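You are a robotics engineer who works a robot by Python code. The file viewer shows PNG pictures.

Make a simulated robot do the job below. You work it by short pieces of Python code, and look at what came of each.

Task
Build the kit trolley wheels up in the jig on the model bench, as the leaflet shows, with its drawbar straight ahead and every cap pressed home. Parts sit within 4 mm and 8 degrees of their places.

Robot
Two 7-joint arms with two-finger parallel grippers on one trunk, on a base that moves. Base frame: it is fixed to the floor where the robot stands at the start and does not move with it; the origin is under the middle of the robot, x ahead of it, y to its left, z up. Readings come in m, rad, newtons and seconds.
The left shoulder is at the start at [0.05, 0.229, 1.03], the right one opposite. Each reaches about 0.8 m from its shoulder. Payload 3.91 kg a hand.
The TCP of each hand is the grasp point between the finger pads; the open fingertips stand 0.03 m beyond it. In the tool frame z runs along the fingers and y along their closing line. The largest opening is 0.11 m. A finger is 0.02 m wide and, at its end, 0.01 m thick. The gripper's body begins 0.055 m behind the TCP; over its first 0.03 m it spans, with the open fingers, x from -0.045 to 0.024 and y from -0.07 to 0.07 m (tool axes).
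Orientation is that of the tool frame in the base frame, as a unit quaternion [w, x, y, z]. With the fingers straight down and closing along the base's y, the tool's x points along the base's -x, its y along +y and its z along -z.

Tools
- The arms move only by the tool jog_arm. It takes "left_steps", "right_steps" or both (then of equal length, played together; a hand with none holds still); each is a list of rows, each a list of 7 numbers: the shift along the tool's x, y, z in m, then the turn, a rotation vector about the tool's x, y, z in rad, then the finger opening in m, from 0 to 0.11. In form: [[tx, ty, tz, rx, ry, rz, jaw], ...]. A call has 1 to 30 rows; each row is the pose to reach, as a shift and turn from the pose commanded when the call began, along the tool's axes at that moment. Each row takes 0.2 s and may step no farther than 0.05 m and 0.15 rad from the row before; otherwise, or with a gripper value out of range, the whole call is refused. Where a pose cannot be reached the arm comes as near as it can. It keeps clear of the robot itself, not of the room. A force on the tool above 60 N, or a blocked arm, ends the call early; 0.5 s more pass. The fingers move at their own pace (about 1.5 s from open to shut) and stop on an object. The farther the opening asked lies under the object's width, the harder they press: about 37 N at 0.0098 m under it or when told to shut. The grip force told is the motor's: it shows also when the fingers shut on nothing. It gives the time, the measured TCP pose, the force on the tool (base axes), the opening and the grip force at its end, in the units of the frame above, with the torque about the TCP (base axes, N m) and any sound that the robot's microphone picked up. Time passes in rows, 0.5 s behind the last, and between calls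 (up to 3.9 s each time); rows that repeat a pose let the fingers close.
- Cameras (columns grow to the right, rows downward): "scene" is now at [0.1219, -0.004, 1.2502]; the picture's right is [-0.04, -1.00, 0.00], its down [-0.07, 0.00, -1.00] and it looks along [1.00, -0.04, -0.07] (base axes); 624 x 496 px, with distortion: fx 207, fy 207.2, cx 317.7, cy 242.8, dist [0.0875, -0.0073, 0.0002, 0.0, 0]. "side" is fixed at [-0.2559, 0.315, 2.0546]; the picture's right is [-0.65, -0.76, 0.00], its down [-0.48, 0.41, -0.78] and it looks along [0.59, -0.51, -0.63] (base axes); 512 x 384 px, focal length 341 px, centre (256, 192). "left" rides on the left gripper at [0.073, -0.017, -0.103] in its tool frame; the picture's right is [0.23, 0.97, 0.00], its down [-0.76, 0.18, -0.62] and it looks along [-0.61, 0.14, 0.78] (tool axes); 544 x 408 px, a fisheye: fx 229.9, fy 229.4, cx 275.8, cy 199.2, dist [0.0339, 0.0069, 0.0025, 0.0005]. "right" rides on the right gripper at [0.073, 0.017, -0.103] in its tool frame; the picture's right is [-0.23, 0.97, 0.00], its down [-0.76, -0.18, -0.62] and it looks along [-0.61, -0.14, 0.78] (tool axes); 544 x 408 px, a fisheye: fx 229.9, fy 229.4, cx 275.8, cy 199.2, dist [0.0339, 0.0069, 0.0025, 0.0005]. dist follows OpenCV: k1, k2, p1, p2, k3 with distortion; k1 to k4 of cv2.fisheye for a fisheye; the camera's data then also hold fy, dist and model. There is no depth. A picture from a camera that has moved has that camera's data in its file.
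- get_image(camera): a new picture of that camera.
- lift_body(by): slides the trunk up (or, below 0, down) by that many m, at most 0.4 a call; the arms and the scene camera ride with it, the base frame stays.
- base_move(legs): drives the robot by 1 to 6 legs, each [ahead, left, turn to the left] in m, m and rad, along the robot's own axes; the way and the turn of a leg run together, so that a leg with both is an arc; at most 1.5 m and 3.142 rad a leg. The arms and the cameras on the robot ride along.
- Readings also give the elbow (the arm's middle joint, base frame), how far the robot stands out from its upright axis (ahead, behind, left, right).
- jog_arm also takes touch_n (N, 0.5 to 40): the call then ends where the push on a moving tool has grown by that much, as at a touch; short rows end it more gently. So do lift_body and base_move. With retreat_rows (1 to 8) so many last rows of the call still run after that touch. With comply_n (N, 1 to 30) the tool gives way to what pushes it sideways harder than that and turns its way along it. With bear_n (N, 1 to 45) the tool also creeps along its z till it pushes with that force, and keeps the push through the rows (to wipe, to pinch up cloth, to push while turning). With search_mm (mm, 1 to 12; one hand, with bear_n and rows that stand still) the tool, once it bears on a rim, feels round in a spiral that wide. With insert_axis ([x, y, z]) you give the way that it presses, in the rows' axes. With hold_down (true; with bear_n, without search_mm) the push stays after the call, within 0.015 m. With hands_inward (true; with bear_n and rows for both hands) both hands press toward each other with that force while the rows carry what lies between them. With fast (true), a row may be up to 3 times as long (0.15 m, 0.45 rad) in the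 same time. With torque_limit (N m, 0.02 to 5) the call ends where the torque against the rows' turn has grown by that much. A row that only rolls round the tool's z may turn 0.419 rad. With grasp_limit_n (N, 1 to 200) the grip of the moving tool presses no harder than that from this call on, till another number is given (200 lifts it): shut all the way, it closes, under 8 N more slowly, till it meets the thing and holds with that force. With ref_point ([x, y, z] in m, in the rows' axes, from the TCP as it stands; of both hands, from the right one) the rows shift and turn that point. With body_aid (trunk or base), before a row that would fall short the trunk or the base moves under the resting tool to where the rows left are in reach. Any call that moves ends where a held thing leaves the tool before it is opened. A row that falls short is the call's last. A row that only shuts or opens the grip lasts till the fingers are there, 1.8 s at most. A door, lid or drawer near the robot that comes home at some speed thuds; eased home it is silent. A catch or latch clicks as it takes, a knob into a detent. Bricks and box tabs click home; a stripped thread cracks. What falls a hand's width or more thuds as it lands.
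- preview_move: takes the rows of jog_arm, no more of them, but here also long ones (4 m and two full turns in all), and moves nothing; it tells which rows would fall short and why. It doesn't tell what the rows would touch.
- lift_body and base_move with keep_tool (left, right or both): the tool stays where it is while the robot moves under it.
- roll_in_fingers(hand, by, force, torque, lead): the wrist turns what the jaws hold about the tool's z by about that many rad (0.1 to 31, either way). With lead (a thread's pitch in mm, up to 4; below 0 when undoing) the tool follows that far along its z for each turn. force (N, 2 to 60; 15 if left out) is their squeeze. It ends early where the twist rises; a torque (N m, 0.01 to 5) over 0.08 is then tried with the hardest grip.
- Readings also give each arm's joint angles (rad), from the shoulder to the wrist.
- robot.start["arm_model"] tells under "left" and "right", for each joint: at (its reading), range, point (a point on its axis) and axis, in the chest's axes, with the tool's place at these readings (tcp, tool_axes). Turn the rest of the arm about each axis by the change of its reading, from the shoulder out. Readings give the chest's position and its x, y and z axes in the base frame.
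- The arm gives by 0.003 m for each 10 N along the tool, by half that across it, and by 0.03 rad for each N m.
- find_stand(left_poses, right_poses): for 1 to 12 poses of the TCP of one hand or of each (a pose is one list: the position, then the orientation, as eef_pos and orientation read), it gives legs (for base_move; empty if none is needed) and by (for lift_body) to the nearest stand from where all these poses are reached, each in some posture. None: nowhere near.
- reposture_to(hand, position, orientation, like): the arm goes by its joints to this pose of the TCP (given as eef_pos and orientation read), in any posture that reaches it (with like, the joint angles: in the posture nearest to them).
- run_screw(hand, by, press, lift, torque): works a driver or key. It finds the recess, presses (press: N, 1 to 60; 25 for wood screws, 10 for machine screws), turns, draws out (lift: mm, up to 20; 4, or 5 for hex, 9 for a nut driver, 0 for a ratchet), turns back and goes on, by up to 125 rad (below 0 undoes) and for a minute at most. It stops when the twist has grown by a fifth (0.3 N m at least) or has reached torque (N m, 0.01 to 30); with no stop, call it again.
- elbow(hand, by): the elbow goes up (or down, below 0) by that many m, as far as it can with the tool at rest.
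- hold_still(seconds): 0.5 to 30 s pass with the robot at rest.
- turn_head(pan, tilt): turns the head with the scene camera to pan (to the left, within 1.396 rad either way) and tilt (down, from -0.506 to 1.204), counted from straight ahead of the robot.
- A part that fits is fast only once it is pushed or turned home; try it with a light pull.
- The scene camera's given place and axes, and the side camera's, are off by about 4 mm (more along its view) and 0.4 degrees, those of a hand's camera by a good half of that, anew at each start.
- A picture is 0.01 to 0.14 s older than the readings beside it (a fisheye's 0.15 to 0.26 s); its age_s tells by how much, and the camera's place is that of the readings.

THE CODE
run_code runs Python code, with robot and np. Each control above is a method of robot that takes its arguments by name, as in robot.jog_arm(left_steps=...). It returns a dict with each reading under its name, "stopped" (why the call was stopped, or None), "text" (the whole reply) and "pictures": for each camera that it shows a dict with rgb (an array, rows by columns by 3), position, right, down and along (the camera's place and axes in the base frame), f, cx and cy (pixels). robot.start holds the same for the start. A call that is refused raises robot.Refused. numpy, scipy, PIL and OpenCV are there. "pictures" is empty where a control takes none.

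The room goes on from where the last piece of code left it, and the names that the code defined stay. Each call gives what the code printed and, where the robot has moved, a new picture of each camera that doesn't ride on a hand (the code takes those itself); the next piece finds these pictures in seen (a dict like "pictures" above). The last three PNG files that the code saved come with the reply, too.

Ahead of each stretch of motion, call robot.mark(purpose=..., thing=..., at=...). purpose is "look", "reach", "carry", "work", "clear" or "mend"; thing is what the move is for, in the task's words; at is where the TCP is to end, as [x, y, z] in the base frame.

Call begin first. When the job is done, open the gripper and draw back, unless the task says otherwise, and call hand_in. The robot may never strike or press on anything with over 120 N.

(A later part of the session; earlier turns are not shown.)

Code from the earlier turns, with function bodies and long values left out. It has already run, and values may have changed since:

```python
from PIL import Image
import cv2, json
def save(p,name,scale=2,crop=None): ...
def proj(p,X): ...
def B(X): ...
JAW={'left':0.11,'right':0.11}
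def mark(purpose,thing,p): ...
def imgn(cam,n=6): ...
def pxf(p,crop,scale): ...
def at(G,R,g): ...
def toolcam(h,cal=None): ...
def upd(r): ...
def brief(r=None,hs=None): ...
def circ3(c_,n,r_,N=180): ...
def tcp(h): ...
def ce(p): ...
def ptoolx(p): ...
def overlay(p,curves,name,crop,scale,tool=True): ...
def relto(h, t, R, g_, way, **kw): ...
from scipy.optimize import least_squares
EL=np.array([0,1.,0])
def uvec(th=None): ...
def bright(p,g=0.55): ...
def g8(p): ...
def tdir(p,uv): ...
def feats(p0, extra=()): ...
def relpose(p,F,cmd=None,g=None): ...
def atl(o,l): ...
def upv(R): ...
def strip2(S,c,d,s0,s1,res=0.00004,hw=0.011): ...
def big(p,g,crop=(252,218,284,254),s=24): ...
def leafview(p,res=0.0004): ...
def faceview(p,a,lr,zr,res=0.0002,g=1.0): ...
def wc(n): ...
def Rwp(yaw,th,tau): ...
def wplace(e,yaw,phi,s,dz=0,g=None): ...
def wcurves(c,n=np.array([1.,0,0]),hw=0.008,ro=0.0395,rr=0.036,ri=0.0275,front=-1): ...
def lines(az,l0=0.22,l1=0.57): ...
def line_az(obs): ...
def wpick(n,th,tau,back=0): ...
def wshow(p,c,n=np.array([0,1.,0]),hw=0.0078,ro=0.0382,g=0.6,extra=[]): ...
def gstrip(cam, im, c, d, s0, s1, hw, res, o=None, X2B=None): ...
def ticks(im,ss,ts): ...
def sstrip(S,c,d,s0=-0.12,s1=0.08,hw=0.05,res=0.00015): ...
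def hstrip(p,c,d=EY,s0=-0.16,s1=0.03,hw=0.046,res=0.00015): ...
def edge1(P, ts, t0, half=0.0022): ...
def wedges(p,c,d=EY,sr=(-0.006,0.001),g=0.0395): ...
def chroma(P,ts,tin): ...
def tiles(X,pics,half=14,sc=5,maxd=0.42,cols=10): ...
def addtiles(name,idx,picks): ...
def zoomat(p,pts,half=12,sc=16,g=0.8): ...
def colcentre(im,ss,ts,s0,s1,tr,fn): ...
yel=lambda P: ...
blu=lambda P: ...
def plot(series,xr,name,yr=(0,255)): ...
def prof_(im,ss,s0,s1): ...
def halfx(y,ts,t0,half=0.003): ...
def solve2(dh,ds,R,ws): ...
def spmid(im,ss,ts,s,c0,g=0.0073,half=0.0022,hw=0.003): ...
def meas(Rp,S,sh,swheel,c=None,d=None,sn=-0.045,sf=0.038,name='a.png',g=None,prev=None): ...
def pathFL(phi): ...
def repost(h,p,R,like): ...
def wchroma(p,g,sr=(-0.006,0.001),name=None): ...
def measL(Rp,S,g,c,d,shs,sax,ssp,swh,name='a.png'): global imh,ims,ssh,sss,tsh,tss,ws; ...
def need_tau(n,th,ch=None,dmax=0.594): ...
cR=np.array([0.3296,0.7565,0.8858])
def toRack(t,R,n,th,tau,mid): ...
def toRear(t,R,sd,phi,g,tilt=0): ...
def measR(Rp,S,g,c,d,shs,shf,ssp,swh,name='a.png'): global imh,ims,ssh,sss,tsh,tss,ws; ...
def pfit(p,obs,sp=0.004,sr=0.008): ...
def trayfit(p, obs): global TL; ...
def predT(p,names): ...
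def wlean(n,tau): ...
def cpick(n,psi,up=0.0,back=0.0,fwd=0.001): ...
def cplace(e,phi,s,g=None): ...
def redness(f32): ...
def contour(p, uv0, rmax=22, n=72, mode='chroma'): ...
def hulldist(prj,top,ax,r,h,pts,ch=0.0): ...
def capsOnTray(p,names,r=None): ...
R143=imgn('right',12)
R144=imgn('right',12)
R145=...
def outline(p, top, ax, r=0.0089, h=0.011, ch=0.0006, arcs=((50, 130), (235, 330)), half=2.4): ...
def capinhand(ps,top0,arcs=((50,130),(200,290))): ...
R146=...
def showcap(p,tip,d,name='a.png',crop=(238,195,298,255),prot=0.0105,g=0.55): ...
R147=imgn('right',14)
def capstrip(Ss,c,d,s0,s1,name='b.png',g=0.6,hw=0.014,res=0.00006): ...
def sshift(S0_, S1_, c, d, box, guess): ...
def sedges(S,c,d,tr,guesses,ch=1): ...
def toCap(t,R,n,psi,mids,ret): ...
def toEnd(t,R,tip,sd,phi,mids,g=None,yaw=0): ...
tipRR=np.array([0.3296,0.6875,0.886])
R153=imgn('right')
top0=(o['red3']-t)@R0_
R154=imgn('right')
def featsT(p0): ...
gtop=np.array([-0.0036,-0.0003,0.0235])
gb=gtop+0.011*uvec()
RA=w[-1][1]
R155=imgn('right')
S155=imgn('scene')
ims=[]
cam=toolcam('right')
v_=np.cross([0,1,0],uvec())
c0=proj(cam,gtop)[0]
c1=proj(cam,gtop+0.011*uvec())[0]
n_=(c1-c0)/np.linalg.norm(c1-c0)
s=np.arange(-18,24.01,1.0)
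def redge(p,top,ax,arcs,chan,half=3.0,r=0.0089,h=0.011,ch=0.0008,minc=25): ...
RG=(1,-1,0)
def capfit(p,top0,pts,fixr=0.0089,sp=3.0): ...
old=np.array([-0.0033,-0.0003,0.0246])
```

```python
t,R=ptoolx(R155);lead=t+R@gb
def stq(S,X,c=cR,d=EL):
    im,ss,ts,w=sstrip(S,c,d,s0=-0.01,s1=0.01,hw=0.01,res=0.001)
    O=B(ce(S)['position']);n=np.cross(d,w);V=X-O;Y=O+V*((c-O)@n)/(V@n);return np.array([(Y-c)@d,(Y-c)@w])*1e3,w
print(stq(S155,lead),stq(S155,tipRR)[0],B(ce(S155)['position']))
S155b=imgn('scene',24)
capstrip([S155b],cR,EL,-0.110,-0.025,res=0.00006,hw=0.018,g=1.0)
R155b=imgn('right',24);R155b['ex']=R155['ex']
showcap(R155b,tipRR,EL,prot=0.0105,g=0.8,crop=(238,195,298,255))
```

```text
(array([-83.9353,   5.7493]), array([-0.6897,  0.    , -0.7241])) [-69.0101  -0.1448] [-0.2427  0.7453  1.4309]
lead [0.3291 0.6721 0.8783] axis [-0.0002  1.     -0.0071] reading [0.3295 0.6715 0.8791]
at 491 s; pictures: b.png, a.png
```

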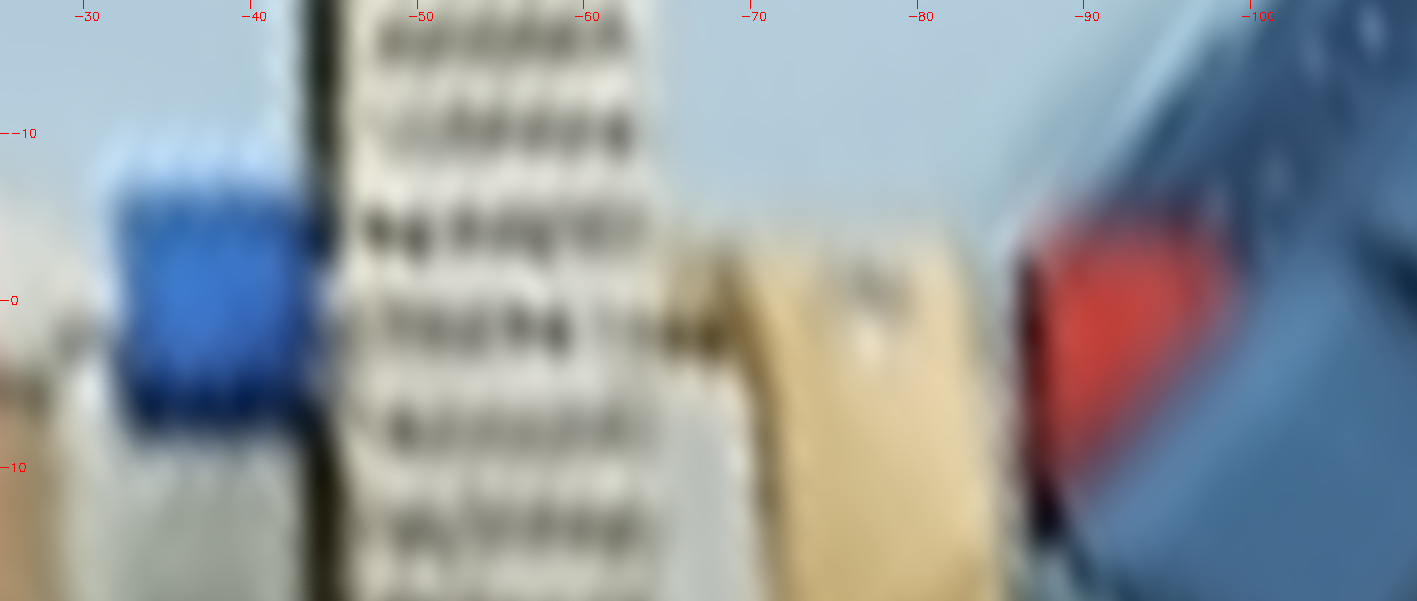

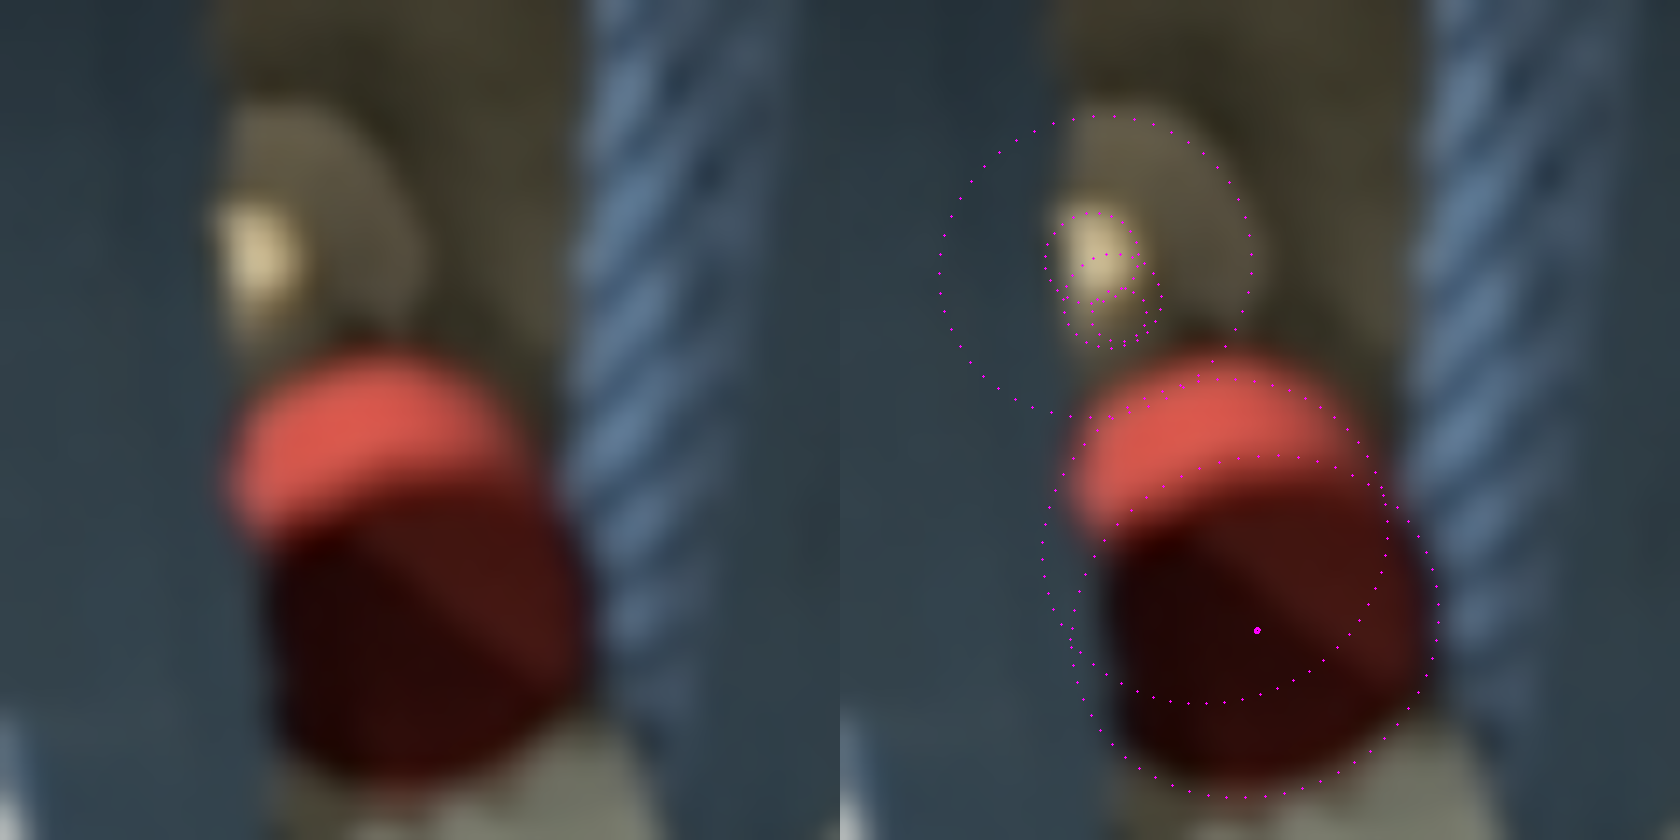

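```python
names=[k for k in globals() if k[0]=='S' and k[1:4].isdigit() and int(k[1:4])>=138];print(names)
capstrip([globals()[k] for k in ('S146','S147','S149','S150','S151','S152')if k in globals()]+[S155b],cR,EL,-0.085,0.085,res=0.00011,hw=0.008,g=1.0)
Image.fromarray(np.hstack([overlay(bright(p,0.55),[],None,(238,195,298,255),14) for p in (R146,R155b)])).save('a.png')
```

```text
['S138', 'S139', 'S140', 'S141', 'S142', 'S146a', 'S146', 'S147', 'S148', 'S149', 'S150', 'S151', 'S152', 'S155', 'S155b']
at 491 s; pictures: b.png, a.png
```

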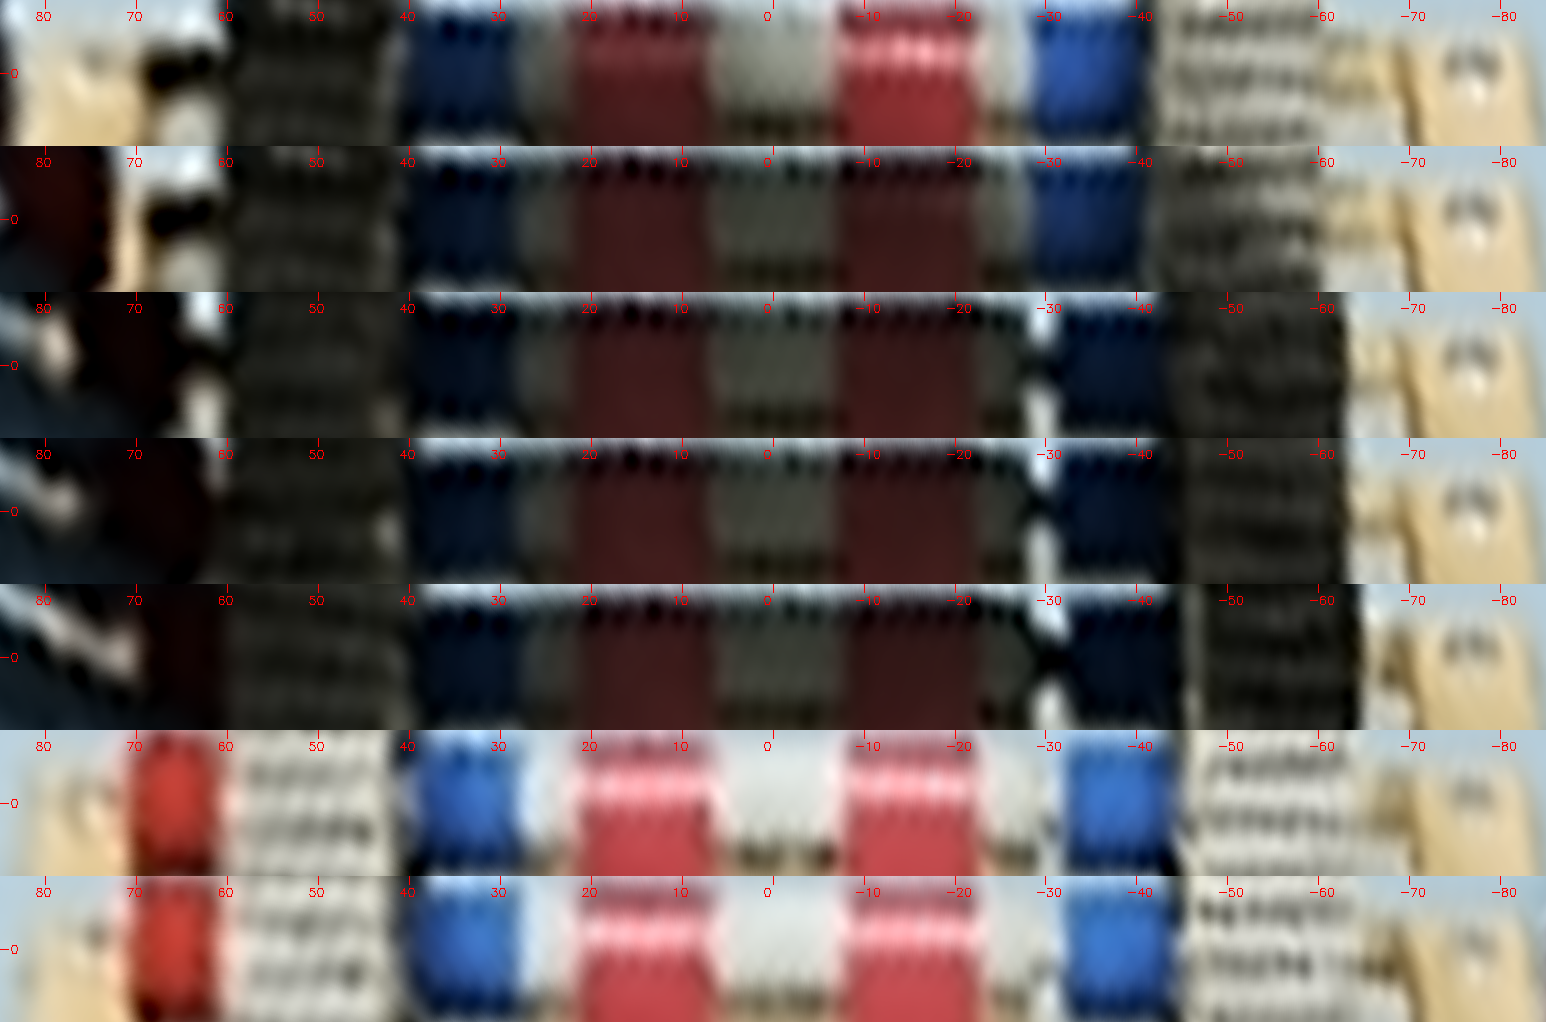

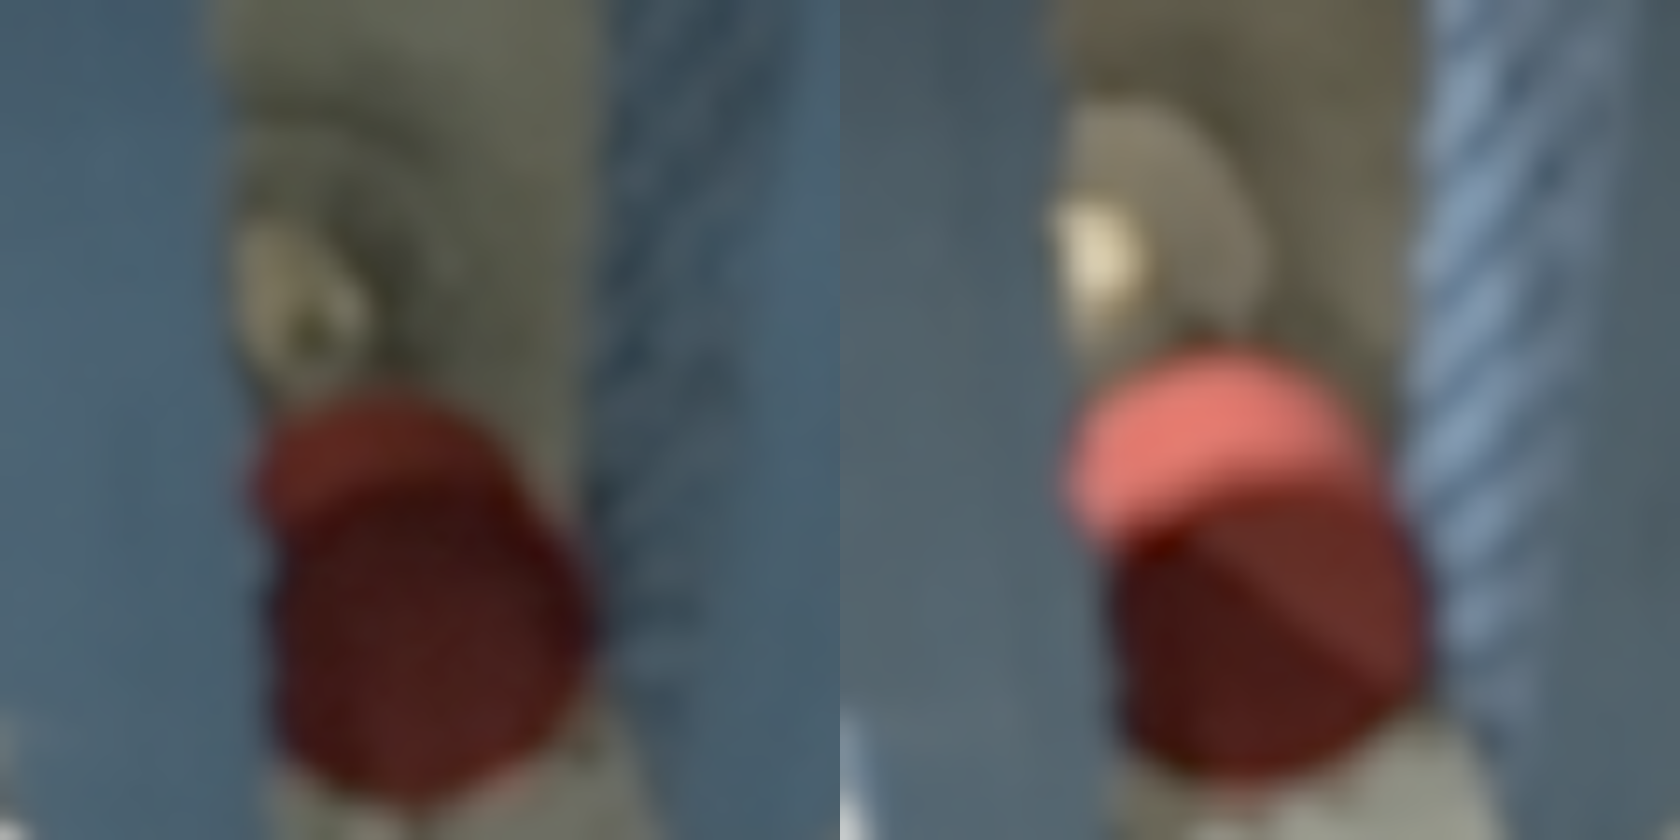

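```python
im,ss,ts,w=sstrip(S155b,cR,EL,s0=-0.11,s1=0.085,hw=0.02,res=0.0001)
def tprof(im,ss,ts,s0,s1,chan): return (im[:,(ss>s0)&(ss<s1)]@np.array(chan,float)).mean(1)
def tedge(im,ss,ts,s0,s1,chan,t0,t1):
    P=tprof(im,ss,ts,s0,s1,chan);k=(ts>t0)&(ts<t1);P=P[k];T=ts[k];z=(P-P[0])/(P[-1]-P[0]);i=np.argmax(z>0.5);return round(float(np.interp(0.5,z[i-1:i+1],T[i-1:i+1]))*1e3,2),int(P[0]),int(P[-1])
for chan in ((0,1,0),(0,0,1),(1,0,-1)):
    print(chan,'RL top',tedge(im,ss,ts,0.063,0.068,chan,-0.013,-0.004),'held top',tedge(im,ss,ts,-0.091,-0.088,chan,-0.009,0.0),tedge(im,ss,ts,-0.095,-0.091,chan,-0.009,0.0))
for s0,s1 in ((0.031,0.037),(-0.041,-0.035)):
    print('spacer',tedge(im,ss,ts,s0,s1,(1,0,0),-0.011,-0.003),tedge(im,ss,ts,s0,s1,(1,0,0),0.004,0.012))
print('RL bottom',tedge(im,ss,ts,0.062,0.066,(0,1,0),0.005,0.013))
pts=np.vstack([redge(R155b,gtop,uvec(),((-10,130),),(1,0,0),minc=60)])
cam=toolcam('right');ray_=gb-cam['position'];ray_/=np.linalg.norm(ray_)
for dd in (0,-0.002):
    g0=gb+dd*ray_
    s=least_squares(lambda x:np.r_[hulldist(lambda X:proj(cam,X),x[:3]-0.011*uvec(),uvec(),0.0089,0.011,pts,0.0008)-x[3],(x[:3]-g0)@ray_/0.0001],np.r_[g0,0],x_scale=[1e-3]*3+[1],loss='soft_l1',f_scale=0.2)
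    print(len(pts),'lead',(s.x[:3]*1e3).round(2),'from',(g0*1e3).round(2),'bias px',s.x[3].round(2),'res',s.fun.round(1))
ptsB=redge(R155b,gtop,uvec(),((205,290),),(0,1,0),minc=25)
print('bottom res',hulldist(lambda X:proj(cam,X),gtop,uvec(),0.0089,0.011,ptsB,0.0008).round(1))
print('top res',hulldist(lambda X:proj(cam,X),gtop,uvec(),0.0089,0.011,pts,0.0008).round(1))
for p in (R145,R146):
    pb=redge(p,old,uvec(),((205,290),),(0,1,0),minc=25);pt=redge(p,old,uvec(),((20,130),),(0,1,0),minc=20)
    print('old bottom',hulldist(lambda X:proj(cam,X),old,uvec(),0.0089,0.011,pb,0.0008).round(1));print('old top',hulldist(lambda X:proj(cam,X),old,uvec(),0.0089,0.011,pt,0.0008).round(1))
```

```text
(0, 1, 0) RL top (-8.22, 208, 63) held top (-5.11, 173, 67) (-7.07, 121, 69)
(0, 0, 1) RL top (-8.21, 220, 54) held top (-4.71, 192, 62) (-6.08, 148, 65)
(1, 0, -1) RL top (-8.34, -27, 128) held top (-3.71, -49, 116) (-3.86, -59, 121)
spacer (-6.51, 190, 51) (8.18, 28, 164)
spacer (-6.7, 179, 57) (8.57, 41, 157)
RL bottom (9.57, 40, 195)
28 lead [-14.44  -0.63  28.63] from [-12.61  -0.3   29.81] bias px -2.22 res [-0.1 -0.1 -0.  -0.  -0.1 -0.1  0.2  0.4  0.5  0.4  0.3  0.1 -0.  -0.1 -0.  -0.  -0.  -0.1 -0.1 -0.1 -0.1 -0.1 -0.1 -0.1  0.1  0.   0.2  0.2  0. ]
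28 lead [-13.38  -0.4   26.95] from [-11.56  -0.08  28.12] bias px -2.39 res [-0.1 -0.1 -0.  -0.1 -0.1 -0.1  0.2  0.4  0.5  0.4  0.3  0.1 -0.  -0.1 -0.  -0.  -0.  -0.1 -0.1 -0.1 -0.1 -0.1 -0.1 -0.1  0.1  0.   0.2  0.2  0. ]
bottom res [1.8 1.7 1.7 0.9 0.8 0.6 0.6 0.6 0.5 0.7 0.6 0.8 0.6 0.6 0.7 1.8 2.5 2.5 2.3 0.5 0.1 0. ]
top res [-1.8 -1.4 -1.2 -0.9 -0.9 -0.6 -0.   0.3  0.6  0.7  0.7  0.7  0.7  0.6  0.8  0.8  0.9  0.9  0.8  0.8  0.8  0.7  0.6  0.5  0.5  0.4  0.3  0.2]
old bottom [-0.2 -0.   0.1  0.1  0.  -0.   0.   0.1  0.1  0.1  0.1  0.2  0.2  0.2  0.1  0.  -0.  -0.  -0.2 -0.2 -0.2 -0.3]
old top [-3.6 -3.3 -2.1 -1.3 -0.9 -0.6 -0.8 -0.8 -0.5 -0.3 -0.2 -0.1 -0.2 -0.3 -0.1 -0.1 -0.   0.   0.1  0.  -0.1 -0.2 -0.2 -0.1 -0.1 -0.1 -0.1 -0.1]
old bottom [ 0.3  0.5  0.6  0.6  1.   0.7  0.4  0.1 -0.  -0.1 -0.   0.1  0.5  0.7  1.2  1.8  0.7  0.5  0.2  0.  -0.  -0.1]
old top [-3.4 -2.8 -1.9 -1.3 -1.  -0.7 -0.5  0.   0.8  0.4  0.2  0.2  0.3  0.9  0.7  0.1  0.  -0.   0.1  0.1  0.1]
at 491 s; pictures: none, as the robot has not moved
```

```python
t,R=ptoolx(R155);lead0=t+R@gb
tgt=lead0+np.array([0.0005,0.0135,0.0063])
JAW['right']=0.0
way=[(lead0+(tgt-lead0)*np.array([k2,k,k2]),RA) for k,k2 in ((0.2,0.4),(0.5,0.8),(0.8,1),(1,1),(1,1),(1,1))]
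r=relto('right',t,R,gb,way)
R156=imgn('right',12);S156=imgn('scene',16)
F155=feats(R155);L=relpose(R156,F155,tgt-lead0,gb);print('want',tgt*1e3)
capstrip([S155b,S156],cR,EL,-0.110,-0.025,res=0.00006,hw=0.016,g=1.0)
save(R156['sh'][::-1,::-1],'a.png',8,(190,170,330,280))
```

```text
t 492.0 
  right [0.3327 0.6574 0.9028] z [-0.21   0.574 -0.791] y [-0.967 -0.     0.257] w 0.0173 g 14.3 F [-0.3 -0.1 -0.3] elb [0.19 0.44 1.27]
8 7 lead [329.85 686.02 884.41] moved [ 0.72 13.9   6.15] read [-0.9 13.2  6.8] rot [-0.2  1.   0.5] med 0.16
want [329.6333 685.6169 884.5559]
at 492 s; pictures: scene, side, b.png, a.png
```

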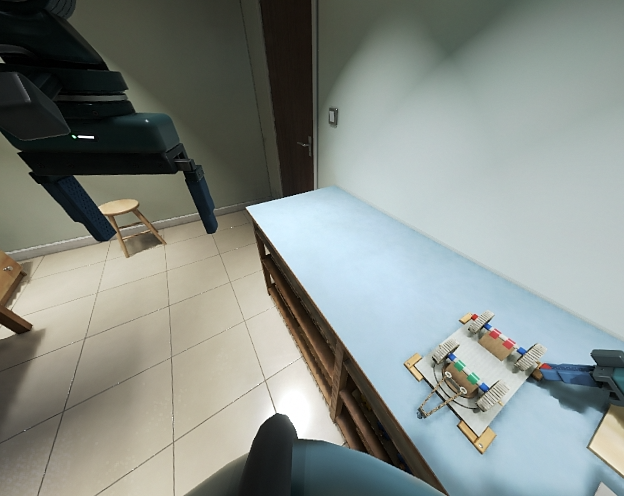

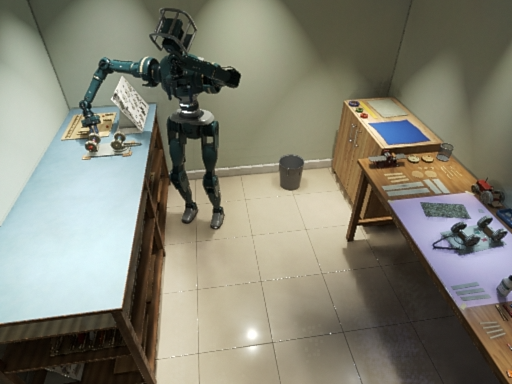

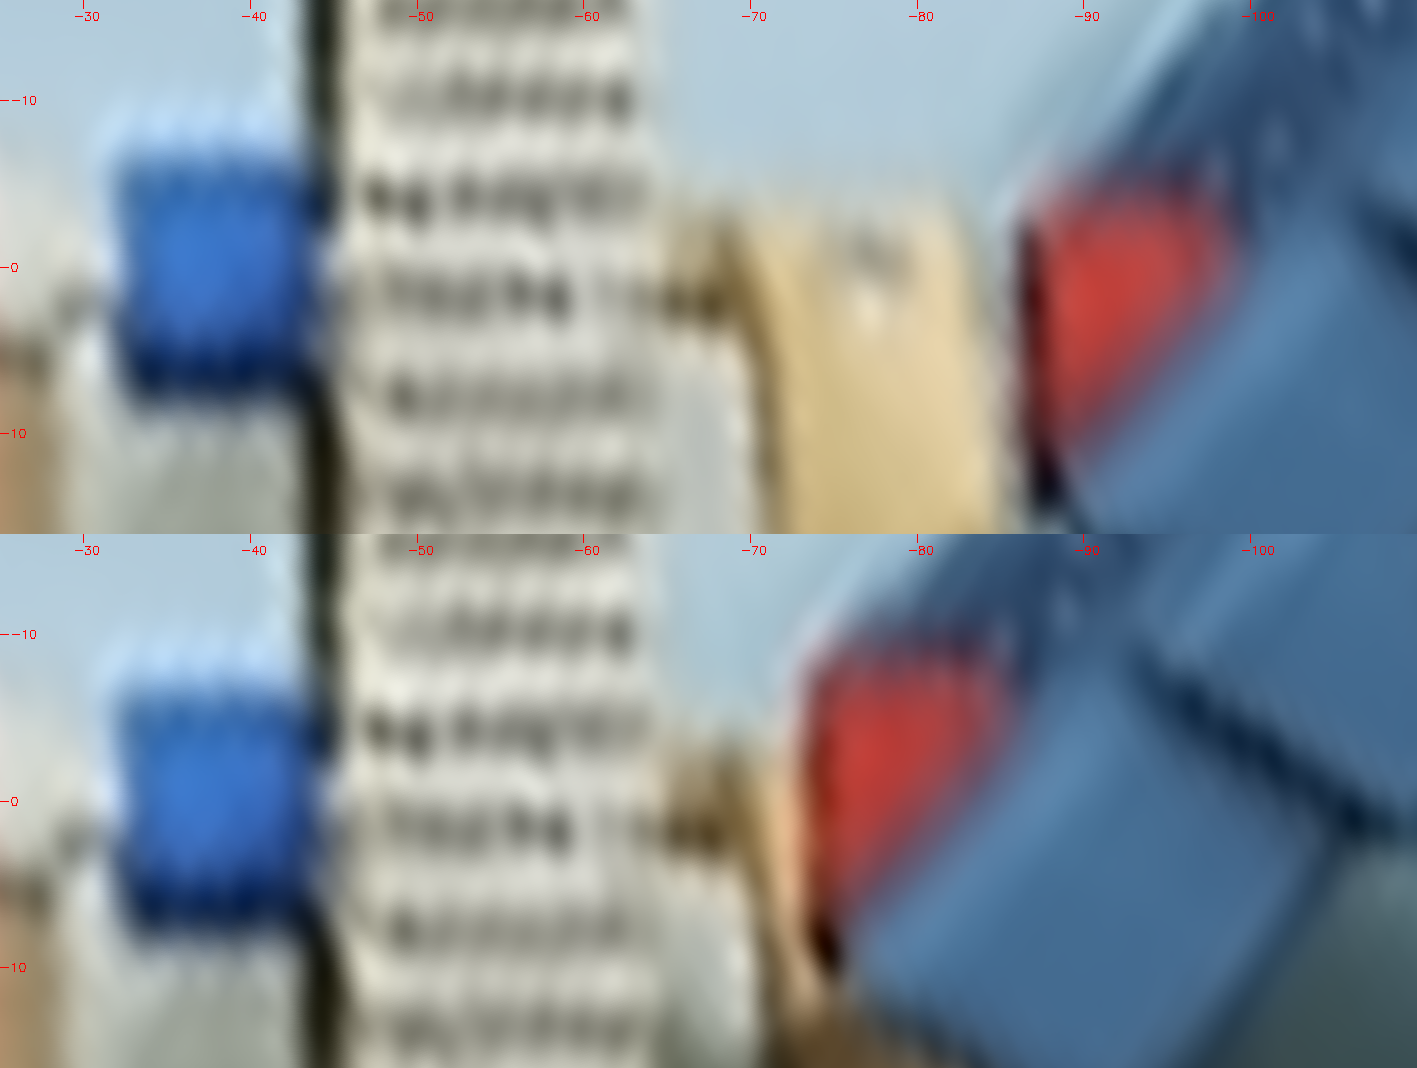

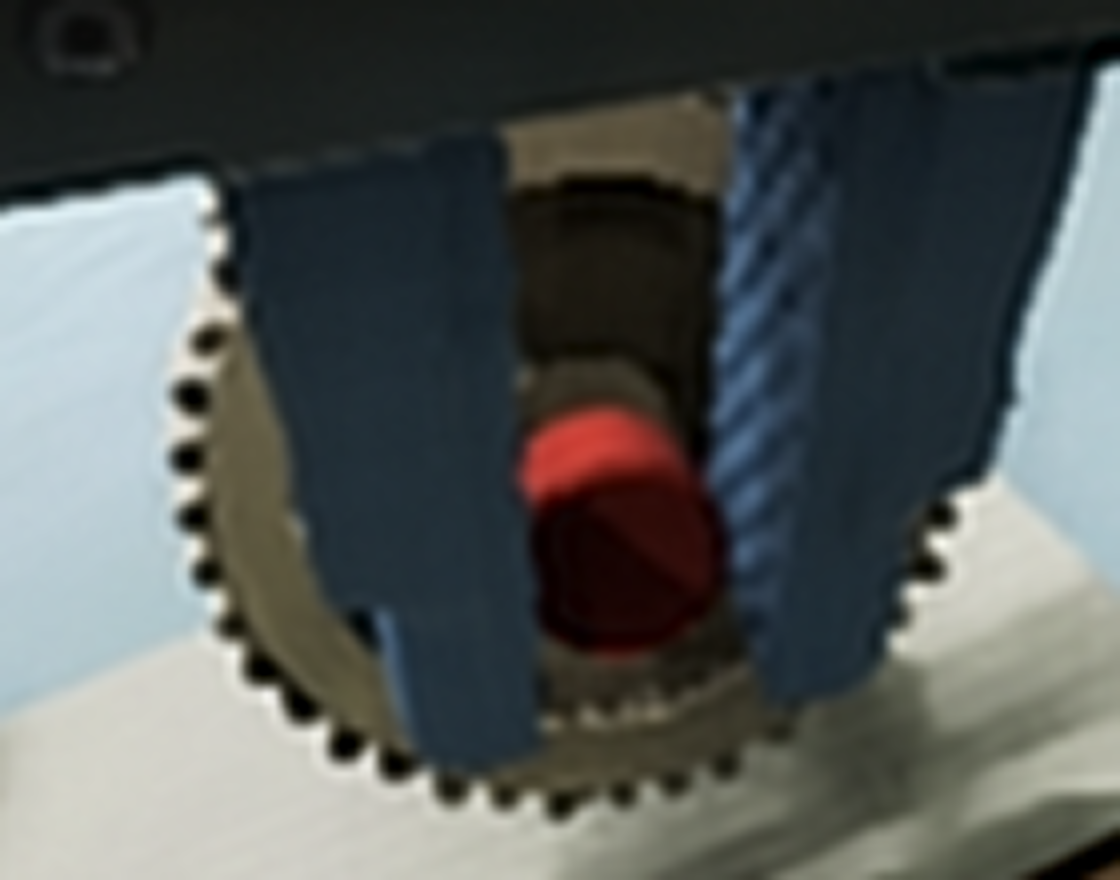

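```python
ds,dt=sshift(S155b,S156,cR,EL,(-0.125,-0.089,-0.01,0.02),(0.0135,-0.005))
def blobs(p,guess,crop,scale,rad=2.6):
    g=p['f32'].astype(np.float32).mean(2);out=[]
    for x,y in guess:
        _,u,v=pxf(p,crop,scale)(x,y)
        for it in range(5):
            yy,xx=np.mgrid[-rad:rad+.01:0.2,-rad:rad+.01:0.2];P=cv2.remap(g,(u+xx).astype(np.float32),(v+yy).astype(np.float32),cv2.INTER_CUBIC);m=(xx**2+yy**2<=rad**2)
            w_=np.clip(np.percentile(P[m],45)-P,0,None)*m;u+=(w_*xx).sum()/w_.sum();v+=(w_*yy).sum()/w_.sum()
        out.append((u,v))
    return np.array(out)
G=[(208,340),(192,396),(186,458),(192,517),(206,572),(231,626),(260,668),(302,707),(346,742),(396,765),(450,789),(504,795),(560,804),(624,794),(674,783),(724,765),(776,730),(899,616),(927,567),(940,514)]
UV=blobs(R156,G,(190,170),8)
def ringfit(p,UV,dist,axis):
    # centre (tool frame) of a ring lying in the plane 'dist' ahead of the cap's mouth
    cam=toolcam('right');D=np.array(tdir(p,UV));O=cam['position'];c0=gb+dist*axis
    X=O+D*(((c0-O)@axis)/(D@axis))[:,None];e1=np.cross([0,1,0],axis);e1/=np.linalg.norm(e1);e2=np.cross(axis,e1)
    P=np.c_[(X-c0)@e1,(X-c0)@e2];s=least_squares(lambda x:np.hypot(*(P-x[:2]).T)-x[2],[0,0,0.038],loss='soft_l1',f_scale=2e-4,x_scale=1e-3)
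    return s.x[0]*e1+s.x[1]*e2,s.x[2],s.fun
t,R=ptoolx(R156)
for dist in (0.009,0.010,0.011):
    off,rr,res=ringfit(R156,UV,dist,R.T@EL);print(dist,'wheel centre - cap (a,l,z) mm',(R@off*1e3).round(2),'r',round(rr*1e3,2))
print((res*1e3).round(1))
im,ss,ts,w=sstrip(S156,cR,EL,s0=-0.11,s1=0.085,hw=0.02,res=0.0001)
for chan in ((0,1,0),(1,0,-1)):
    print(chan,'RL top',tedge(im,ss,ts,0.063,0.068,chan,-0.013,-0.004),'held top',tedge(im,ss,ts,-0.0775,-0.0745,chan,-0.014,-0.005))
print('held bottom',tedge(im,ss,ts,-0.0755,-0.074,(1,1,1),0.0085,0.0125))
```

```text
scene shift s 13.30 t -4.50 (match 0.94)
0.009 wheel centre - cap (a,l,z) mm [0.2  0.   1.42] r 35.02
0.01 wheel centre - cap (a,l,z) mm [0.21 0.   1.01] r 35.24
0.011 wheel centre - cap (a,l,z) mm [ 0.22 -0.    0.6 ] r 35.46
[-0.1  0.3  0.1 -0.2 -0.1 -0.1  0.2 -0.   0.3 -0.3 -3.7 -4.9  0.7  0.2  0.5  0.9 -1.4 -1.2 -0.1  0.3]
(0, 1, 0) RL top (-8.29, 208, 64) held top (-9.99, 192, 64)
(1, 0, -1) RL top (-8.35, -26, 129) held top (-8.15, -46, 105)
held bottom (10.08, 78, 280)
at 492 s; pictures: none, as the robot has not moved
```

```python
keep=[0,1,2,3,4,5,6,7,8,9,12,13,14,15,18,19]
for dist in (0.009,0.010,0.011,0.012):
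    off,rr,res=ringfit(R156,UV[keep],dist,R.T@EL);print(dist,'wheel centre - cap (a,l,z) mm',(R@off*1e3).round(2),'r',round(rr*1e3,2))
print((res*1e3).round(1))
cF_=np.array([0.1680,0.6975,0.886])
a=overlay(bright(R155b,0.7),[circ3(cF_,EL,0.0352,60),circ3(cF_,EL,0.039,60)],None,(55,225,155,325),8,tool=False)
cR_=np.array([0.3296,0.6945,0.8853])
b=overlay(bright(R155b,0.7),[circ3(cR_,EL,0.0352,60),circ3(cR_,EL,0.039,60)],None,(200,165,300,265),8,tool=False)
Image.fromarray(np.hstack([a,b])).save('a.png')
```

```text
0.009 wheel centre - cap (a,l,z) mm [0.28 0.   1.18] r 35.16
0.01 wheel centre - cap (a,l,z) mm [0.29 0.   0.77] r 35.38
0.011 wheel centre - cap (a,l,z) mm [0.29 0.   0.36] r 35.6
0.012 wheel centre - cap (a,l,z) mm [ 0.3   0.   -0.05] r 35.83
[ 0.   0.4  0.2 -0.2 -0.1 -0.2  0.1 -0.2  0.1 -0.6  0.4 -0.2  0.1  0.5 -0.5  0. ]
at 492 s; pictures: a.png
```

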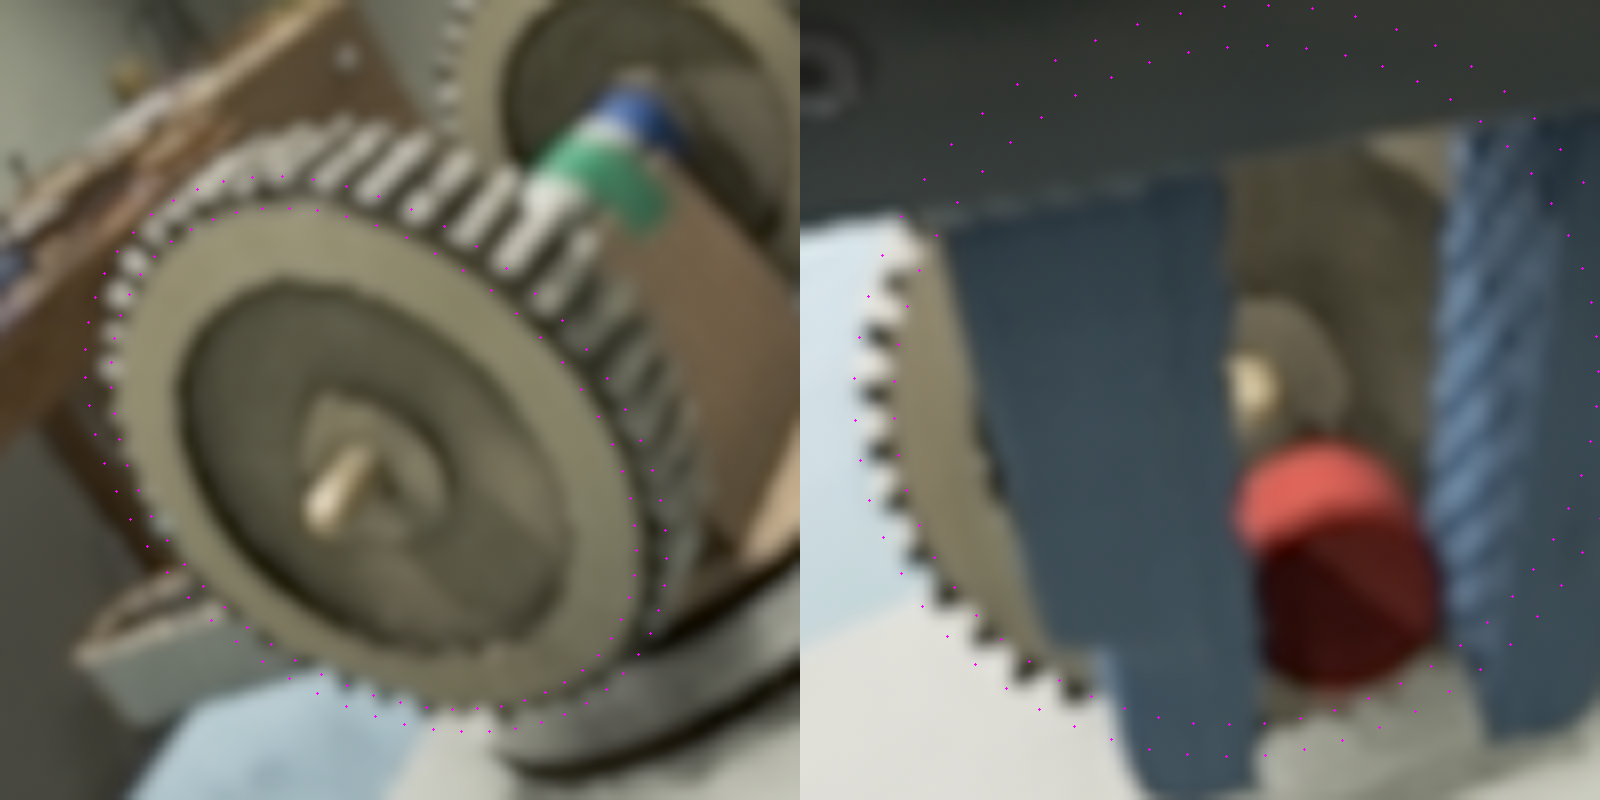

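```python
mark('work','red cap onto the rear right axle end',at(tipRR+0.008*EL,RA,gb))
def adv(dv,n=3,hold=1,**kw):
    t,R=tcp('right');dv=np.array(dv,float)
    lat=dv-(dv@AX)*AX;rows=[]
    for k in range(1,n+1): rows.append(list(RA.T@(lat*min(1,2*k/n)+(dv@AX)*AX*k/n))+[0,0,0,JAW['right']])
    rows+=[rows[-1]]*hold
    r=upd(robot.jog_arm(right_steps=rows,**kw));brief(r);return r
AX=EL.copy()
r=adv([0.0001,0.009,0.0003],n=4,hold=0,touch_n=4)
R157=imgn('right',8);S157=imgn('scene',12)
L=relpose(R157,F155,np.array([0.7,22.9,6.45])*1e-3,gb)
ds,dt=sshift(S156,S157,cR,EL,(-0.112,-0.080,-0.015,0.015),(0.009,0))
capstrip([S156,S157],cR,EL,-0.095,0.080,res=0.00011,hw=0.014,g=1.0)
```

```text
t 493.3 
  right [0.3324 0.6668 0.903 ] z [-0.209  0.575 -0.791] y [-0.967  0.002  0.256] w 0.0173 g 13.9 F [-0.4 -0.3 -0.2] elb [0.19 0.44 1.27]
8 4 lead [329.26 694.48 883.69] moved [ 0.13 22.36  5.43] read [-1.1 22.6  7. ] rot [-0.3  1.5 -3.6] med 0.29
scene shift s 9.50 t 0.20 (match 0.97)
at 493 s; pictures: scene, side, b.png
```

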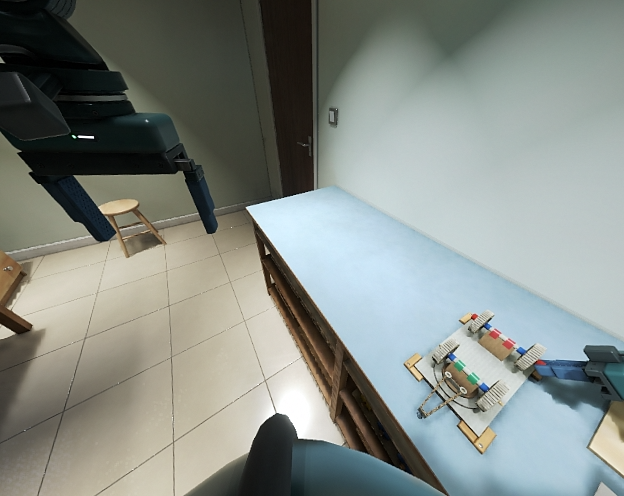

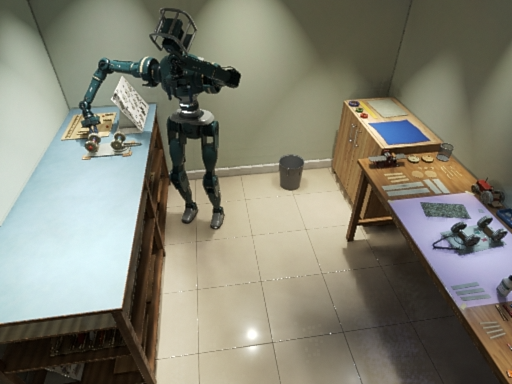

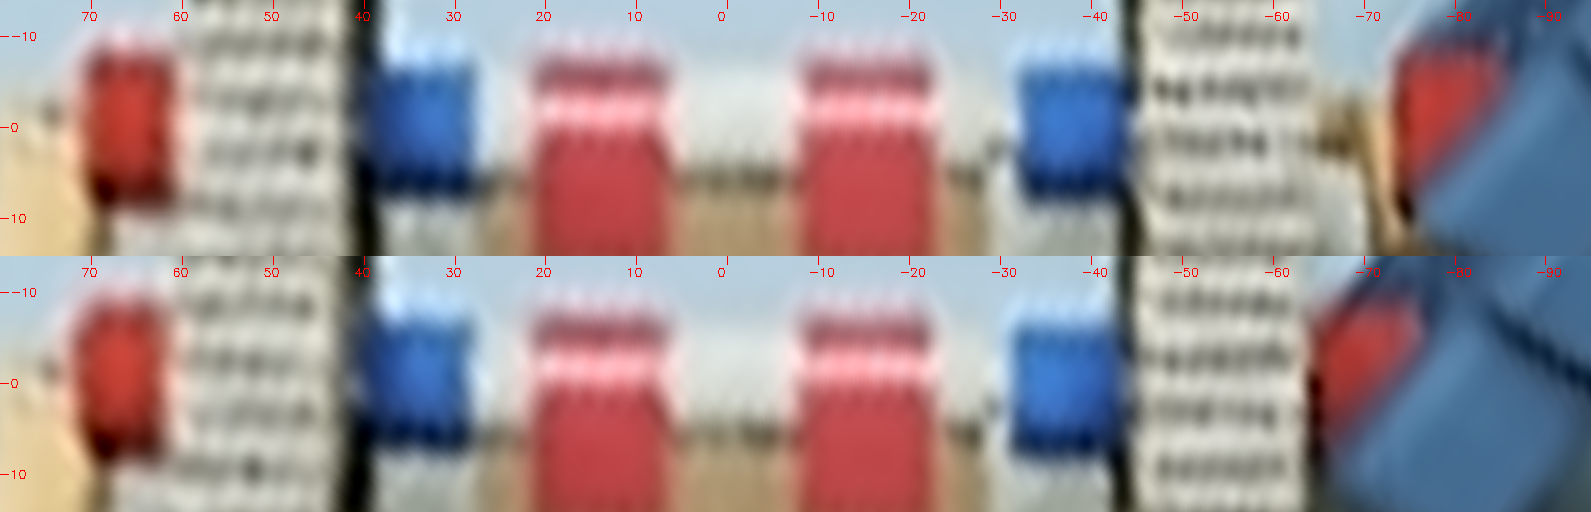

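```python
r=adv([0.0002,0.0025,0.0004],n=2,hold=1,touch_n=4)
R158=imgn('right',8);S158=imgn('scene',12)
ds,dt=sshift(S157,S158,cR,EL,(-0.103,-0.070,-0.015,0.015),(0.0025,0))
for nm,box in (('RLcap',(0.056,0.073,-0.009,0.006)),('RL spacer',(0.026,0.043,-0.008,0.008)),('RR spacer',(-0.046,-0.029,-0.008,0.008))):
    print(nm,end=' ');sshift(S156,S157,cR,EL,box,(0,0));print(nm,end=' ');sshift(S157,S158,cR,EL,box,(0,0))
capstrip([S156,S157,S158],cR,EL,-0.095,0.080,res=0.00011,hw=0.014,g=1.0)
save(R158['sh'][::-1,::-1],'a.png',8,(190,170,330,280))
```

```text
t 494.1 
  right [0.3327 0.6688 0.9037] z [-0.211  0.574 -0.791] y [-0.966 -0.001  0.257] w 0.0173 g 13.7 F [ 0.2  0.1 -0.3] elb [0.19 0.44 1.27]
scene shift s 1.30 t -1.60 (match 0.96)
RLcap scene shift s 0.90 t -0.10 (match 0.97)
RLcap scene shift s 0.20 t 1.40 (match 0.97)
RL spacer scene shift s 0.50 t -0.40 (match 0.97)
RL spacer scene shift s 0.10 t 0.30 (match 0.98)
RR spacer scene shift s 0.60 t 0.30 (match 0.97)
RR spacer scene shift s 0.20 t -0.50 (match 0.96)
at 494 s; pictures: scene, side, b.png, a.png
```

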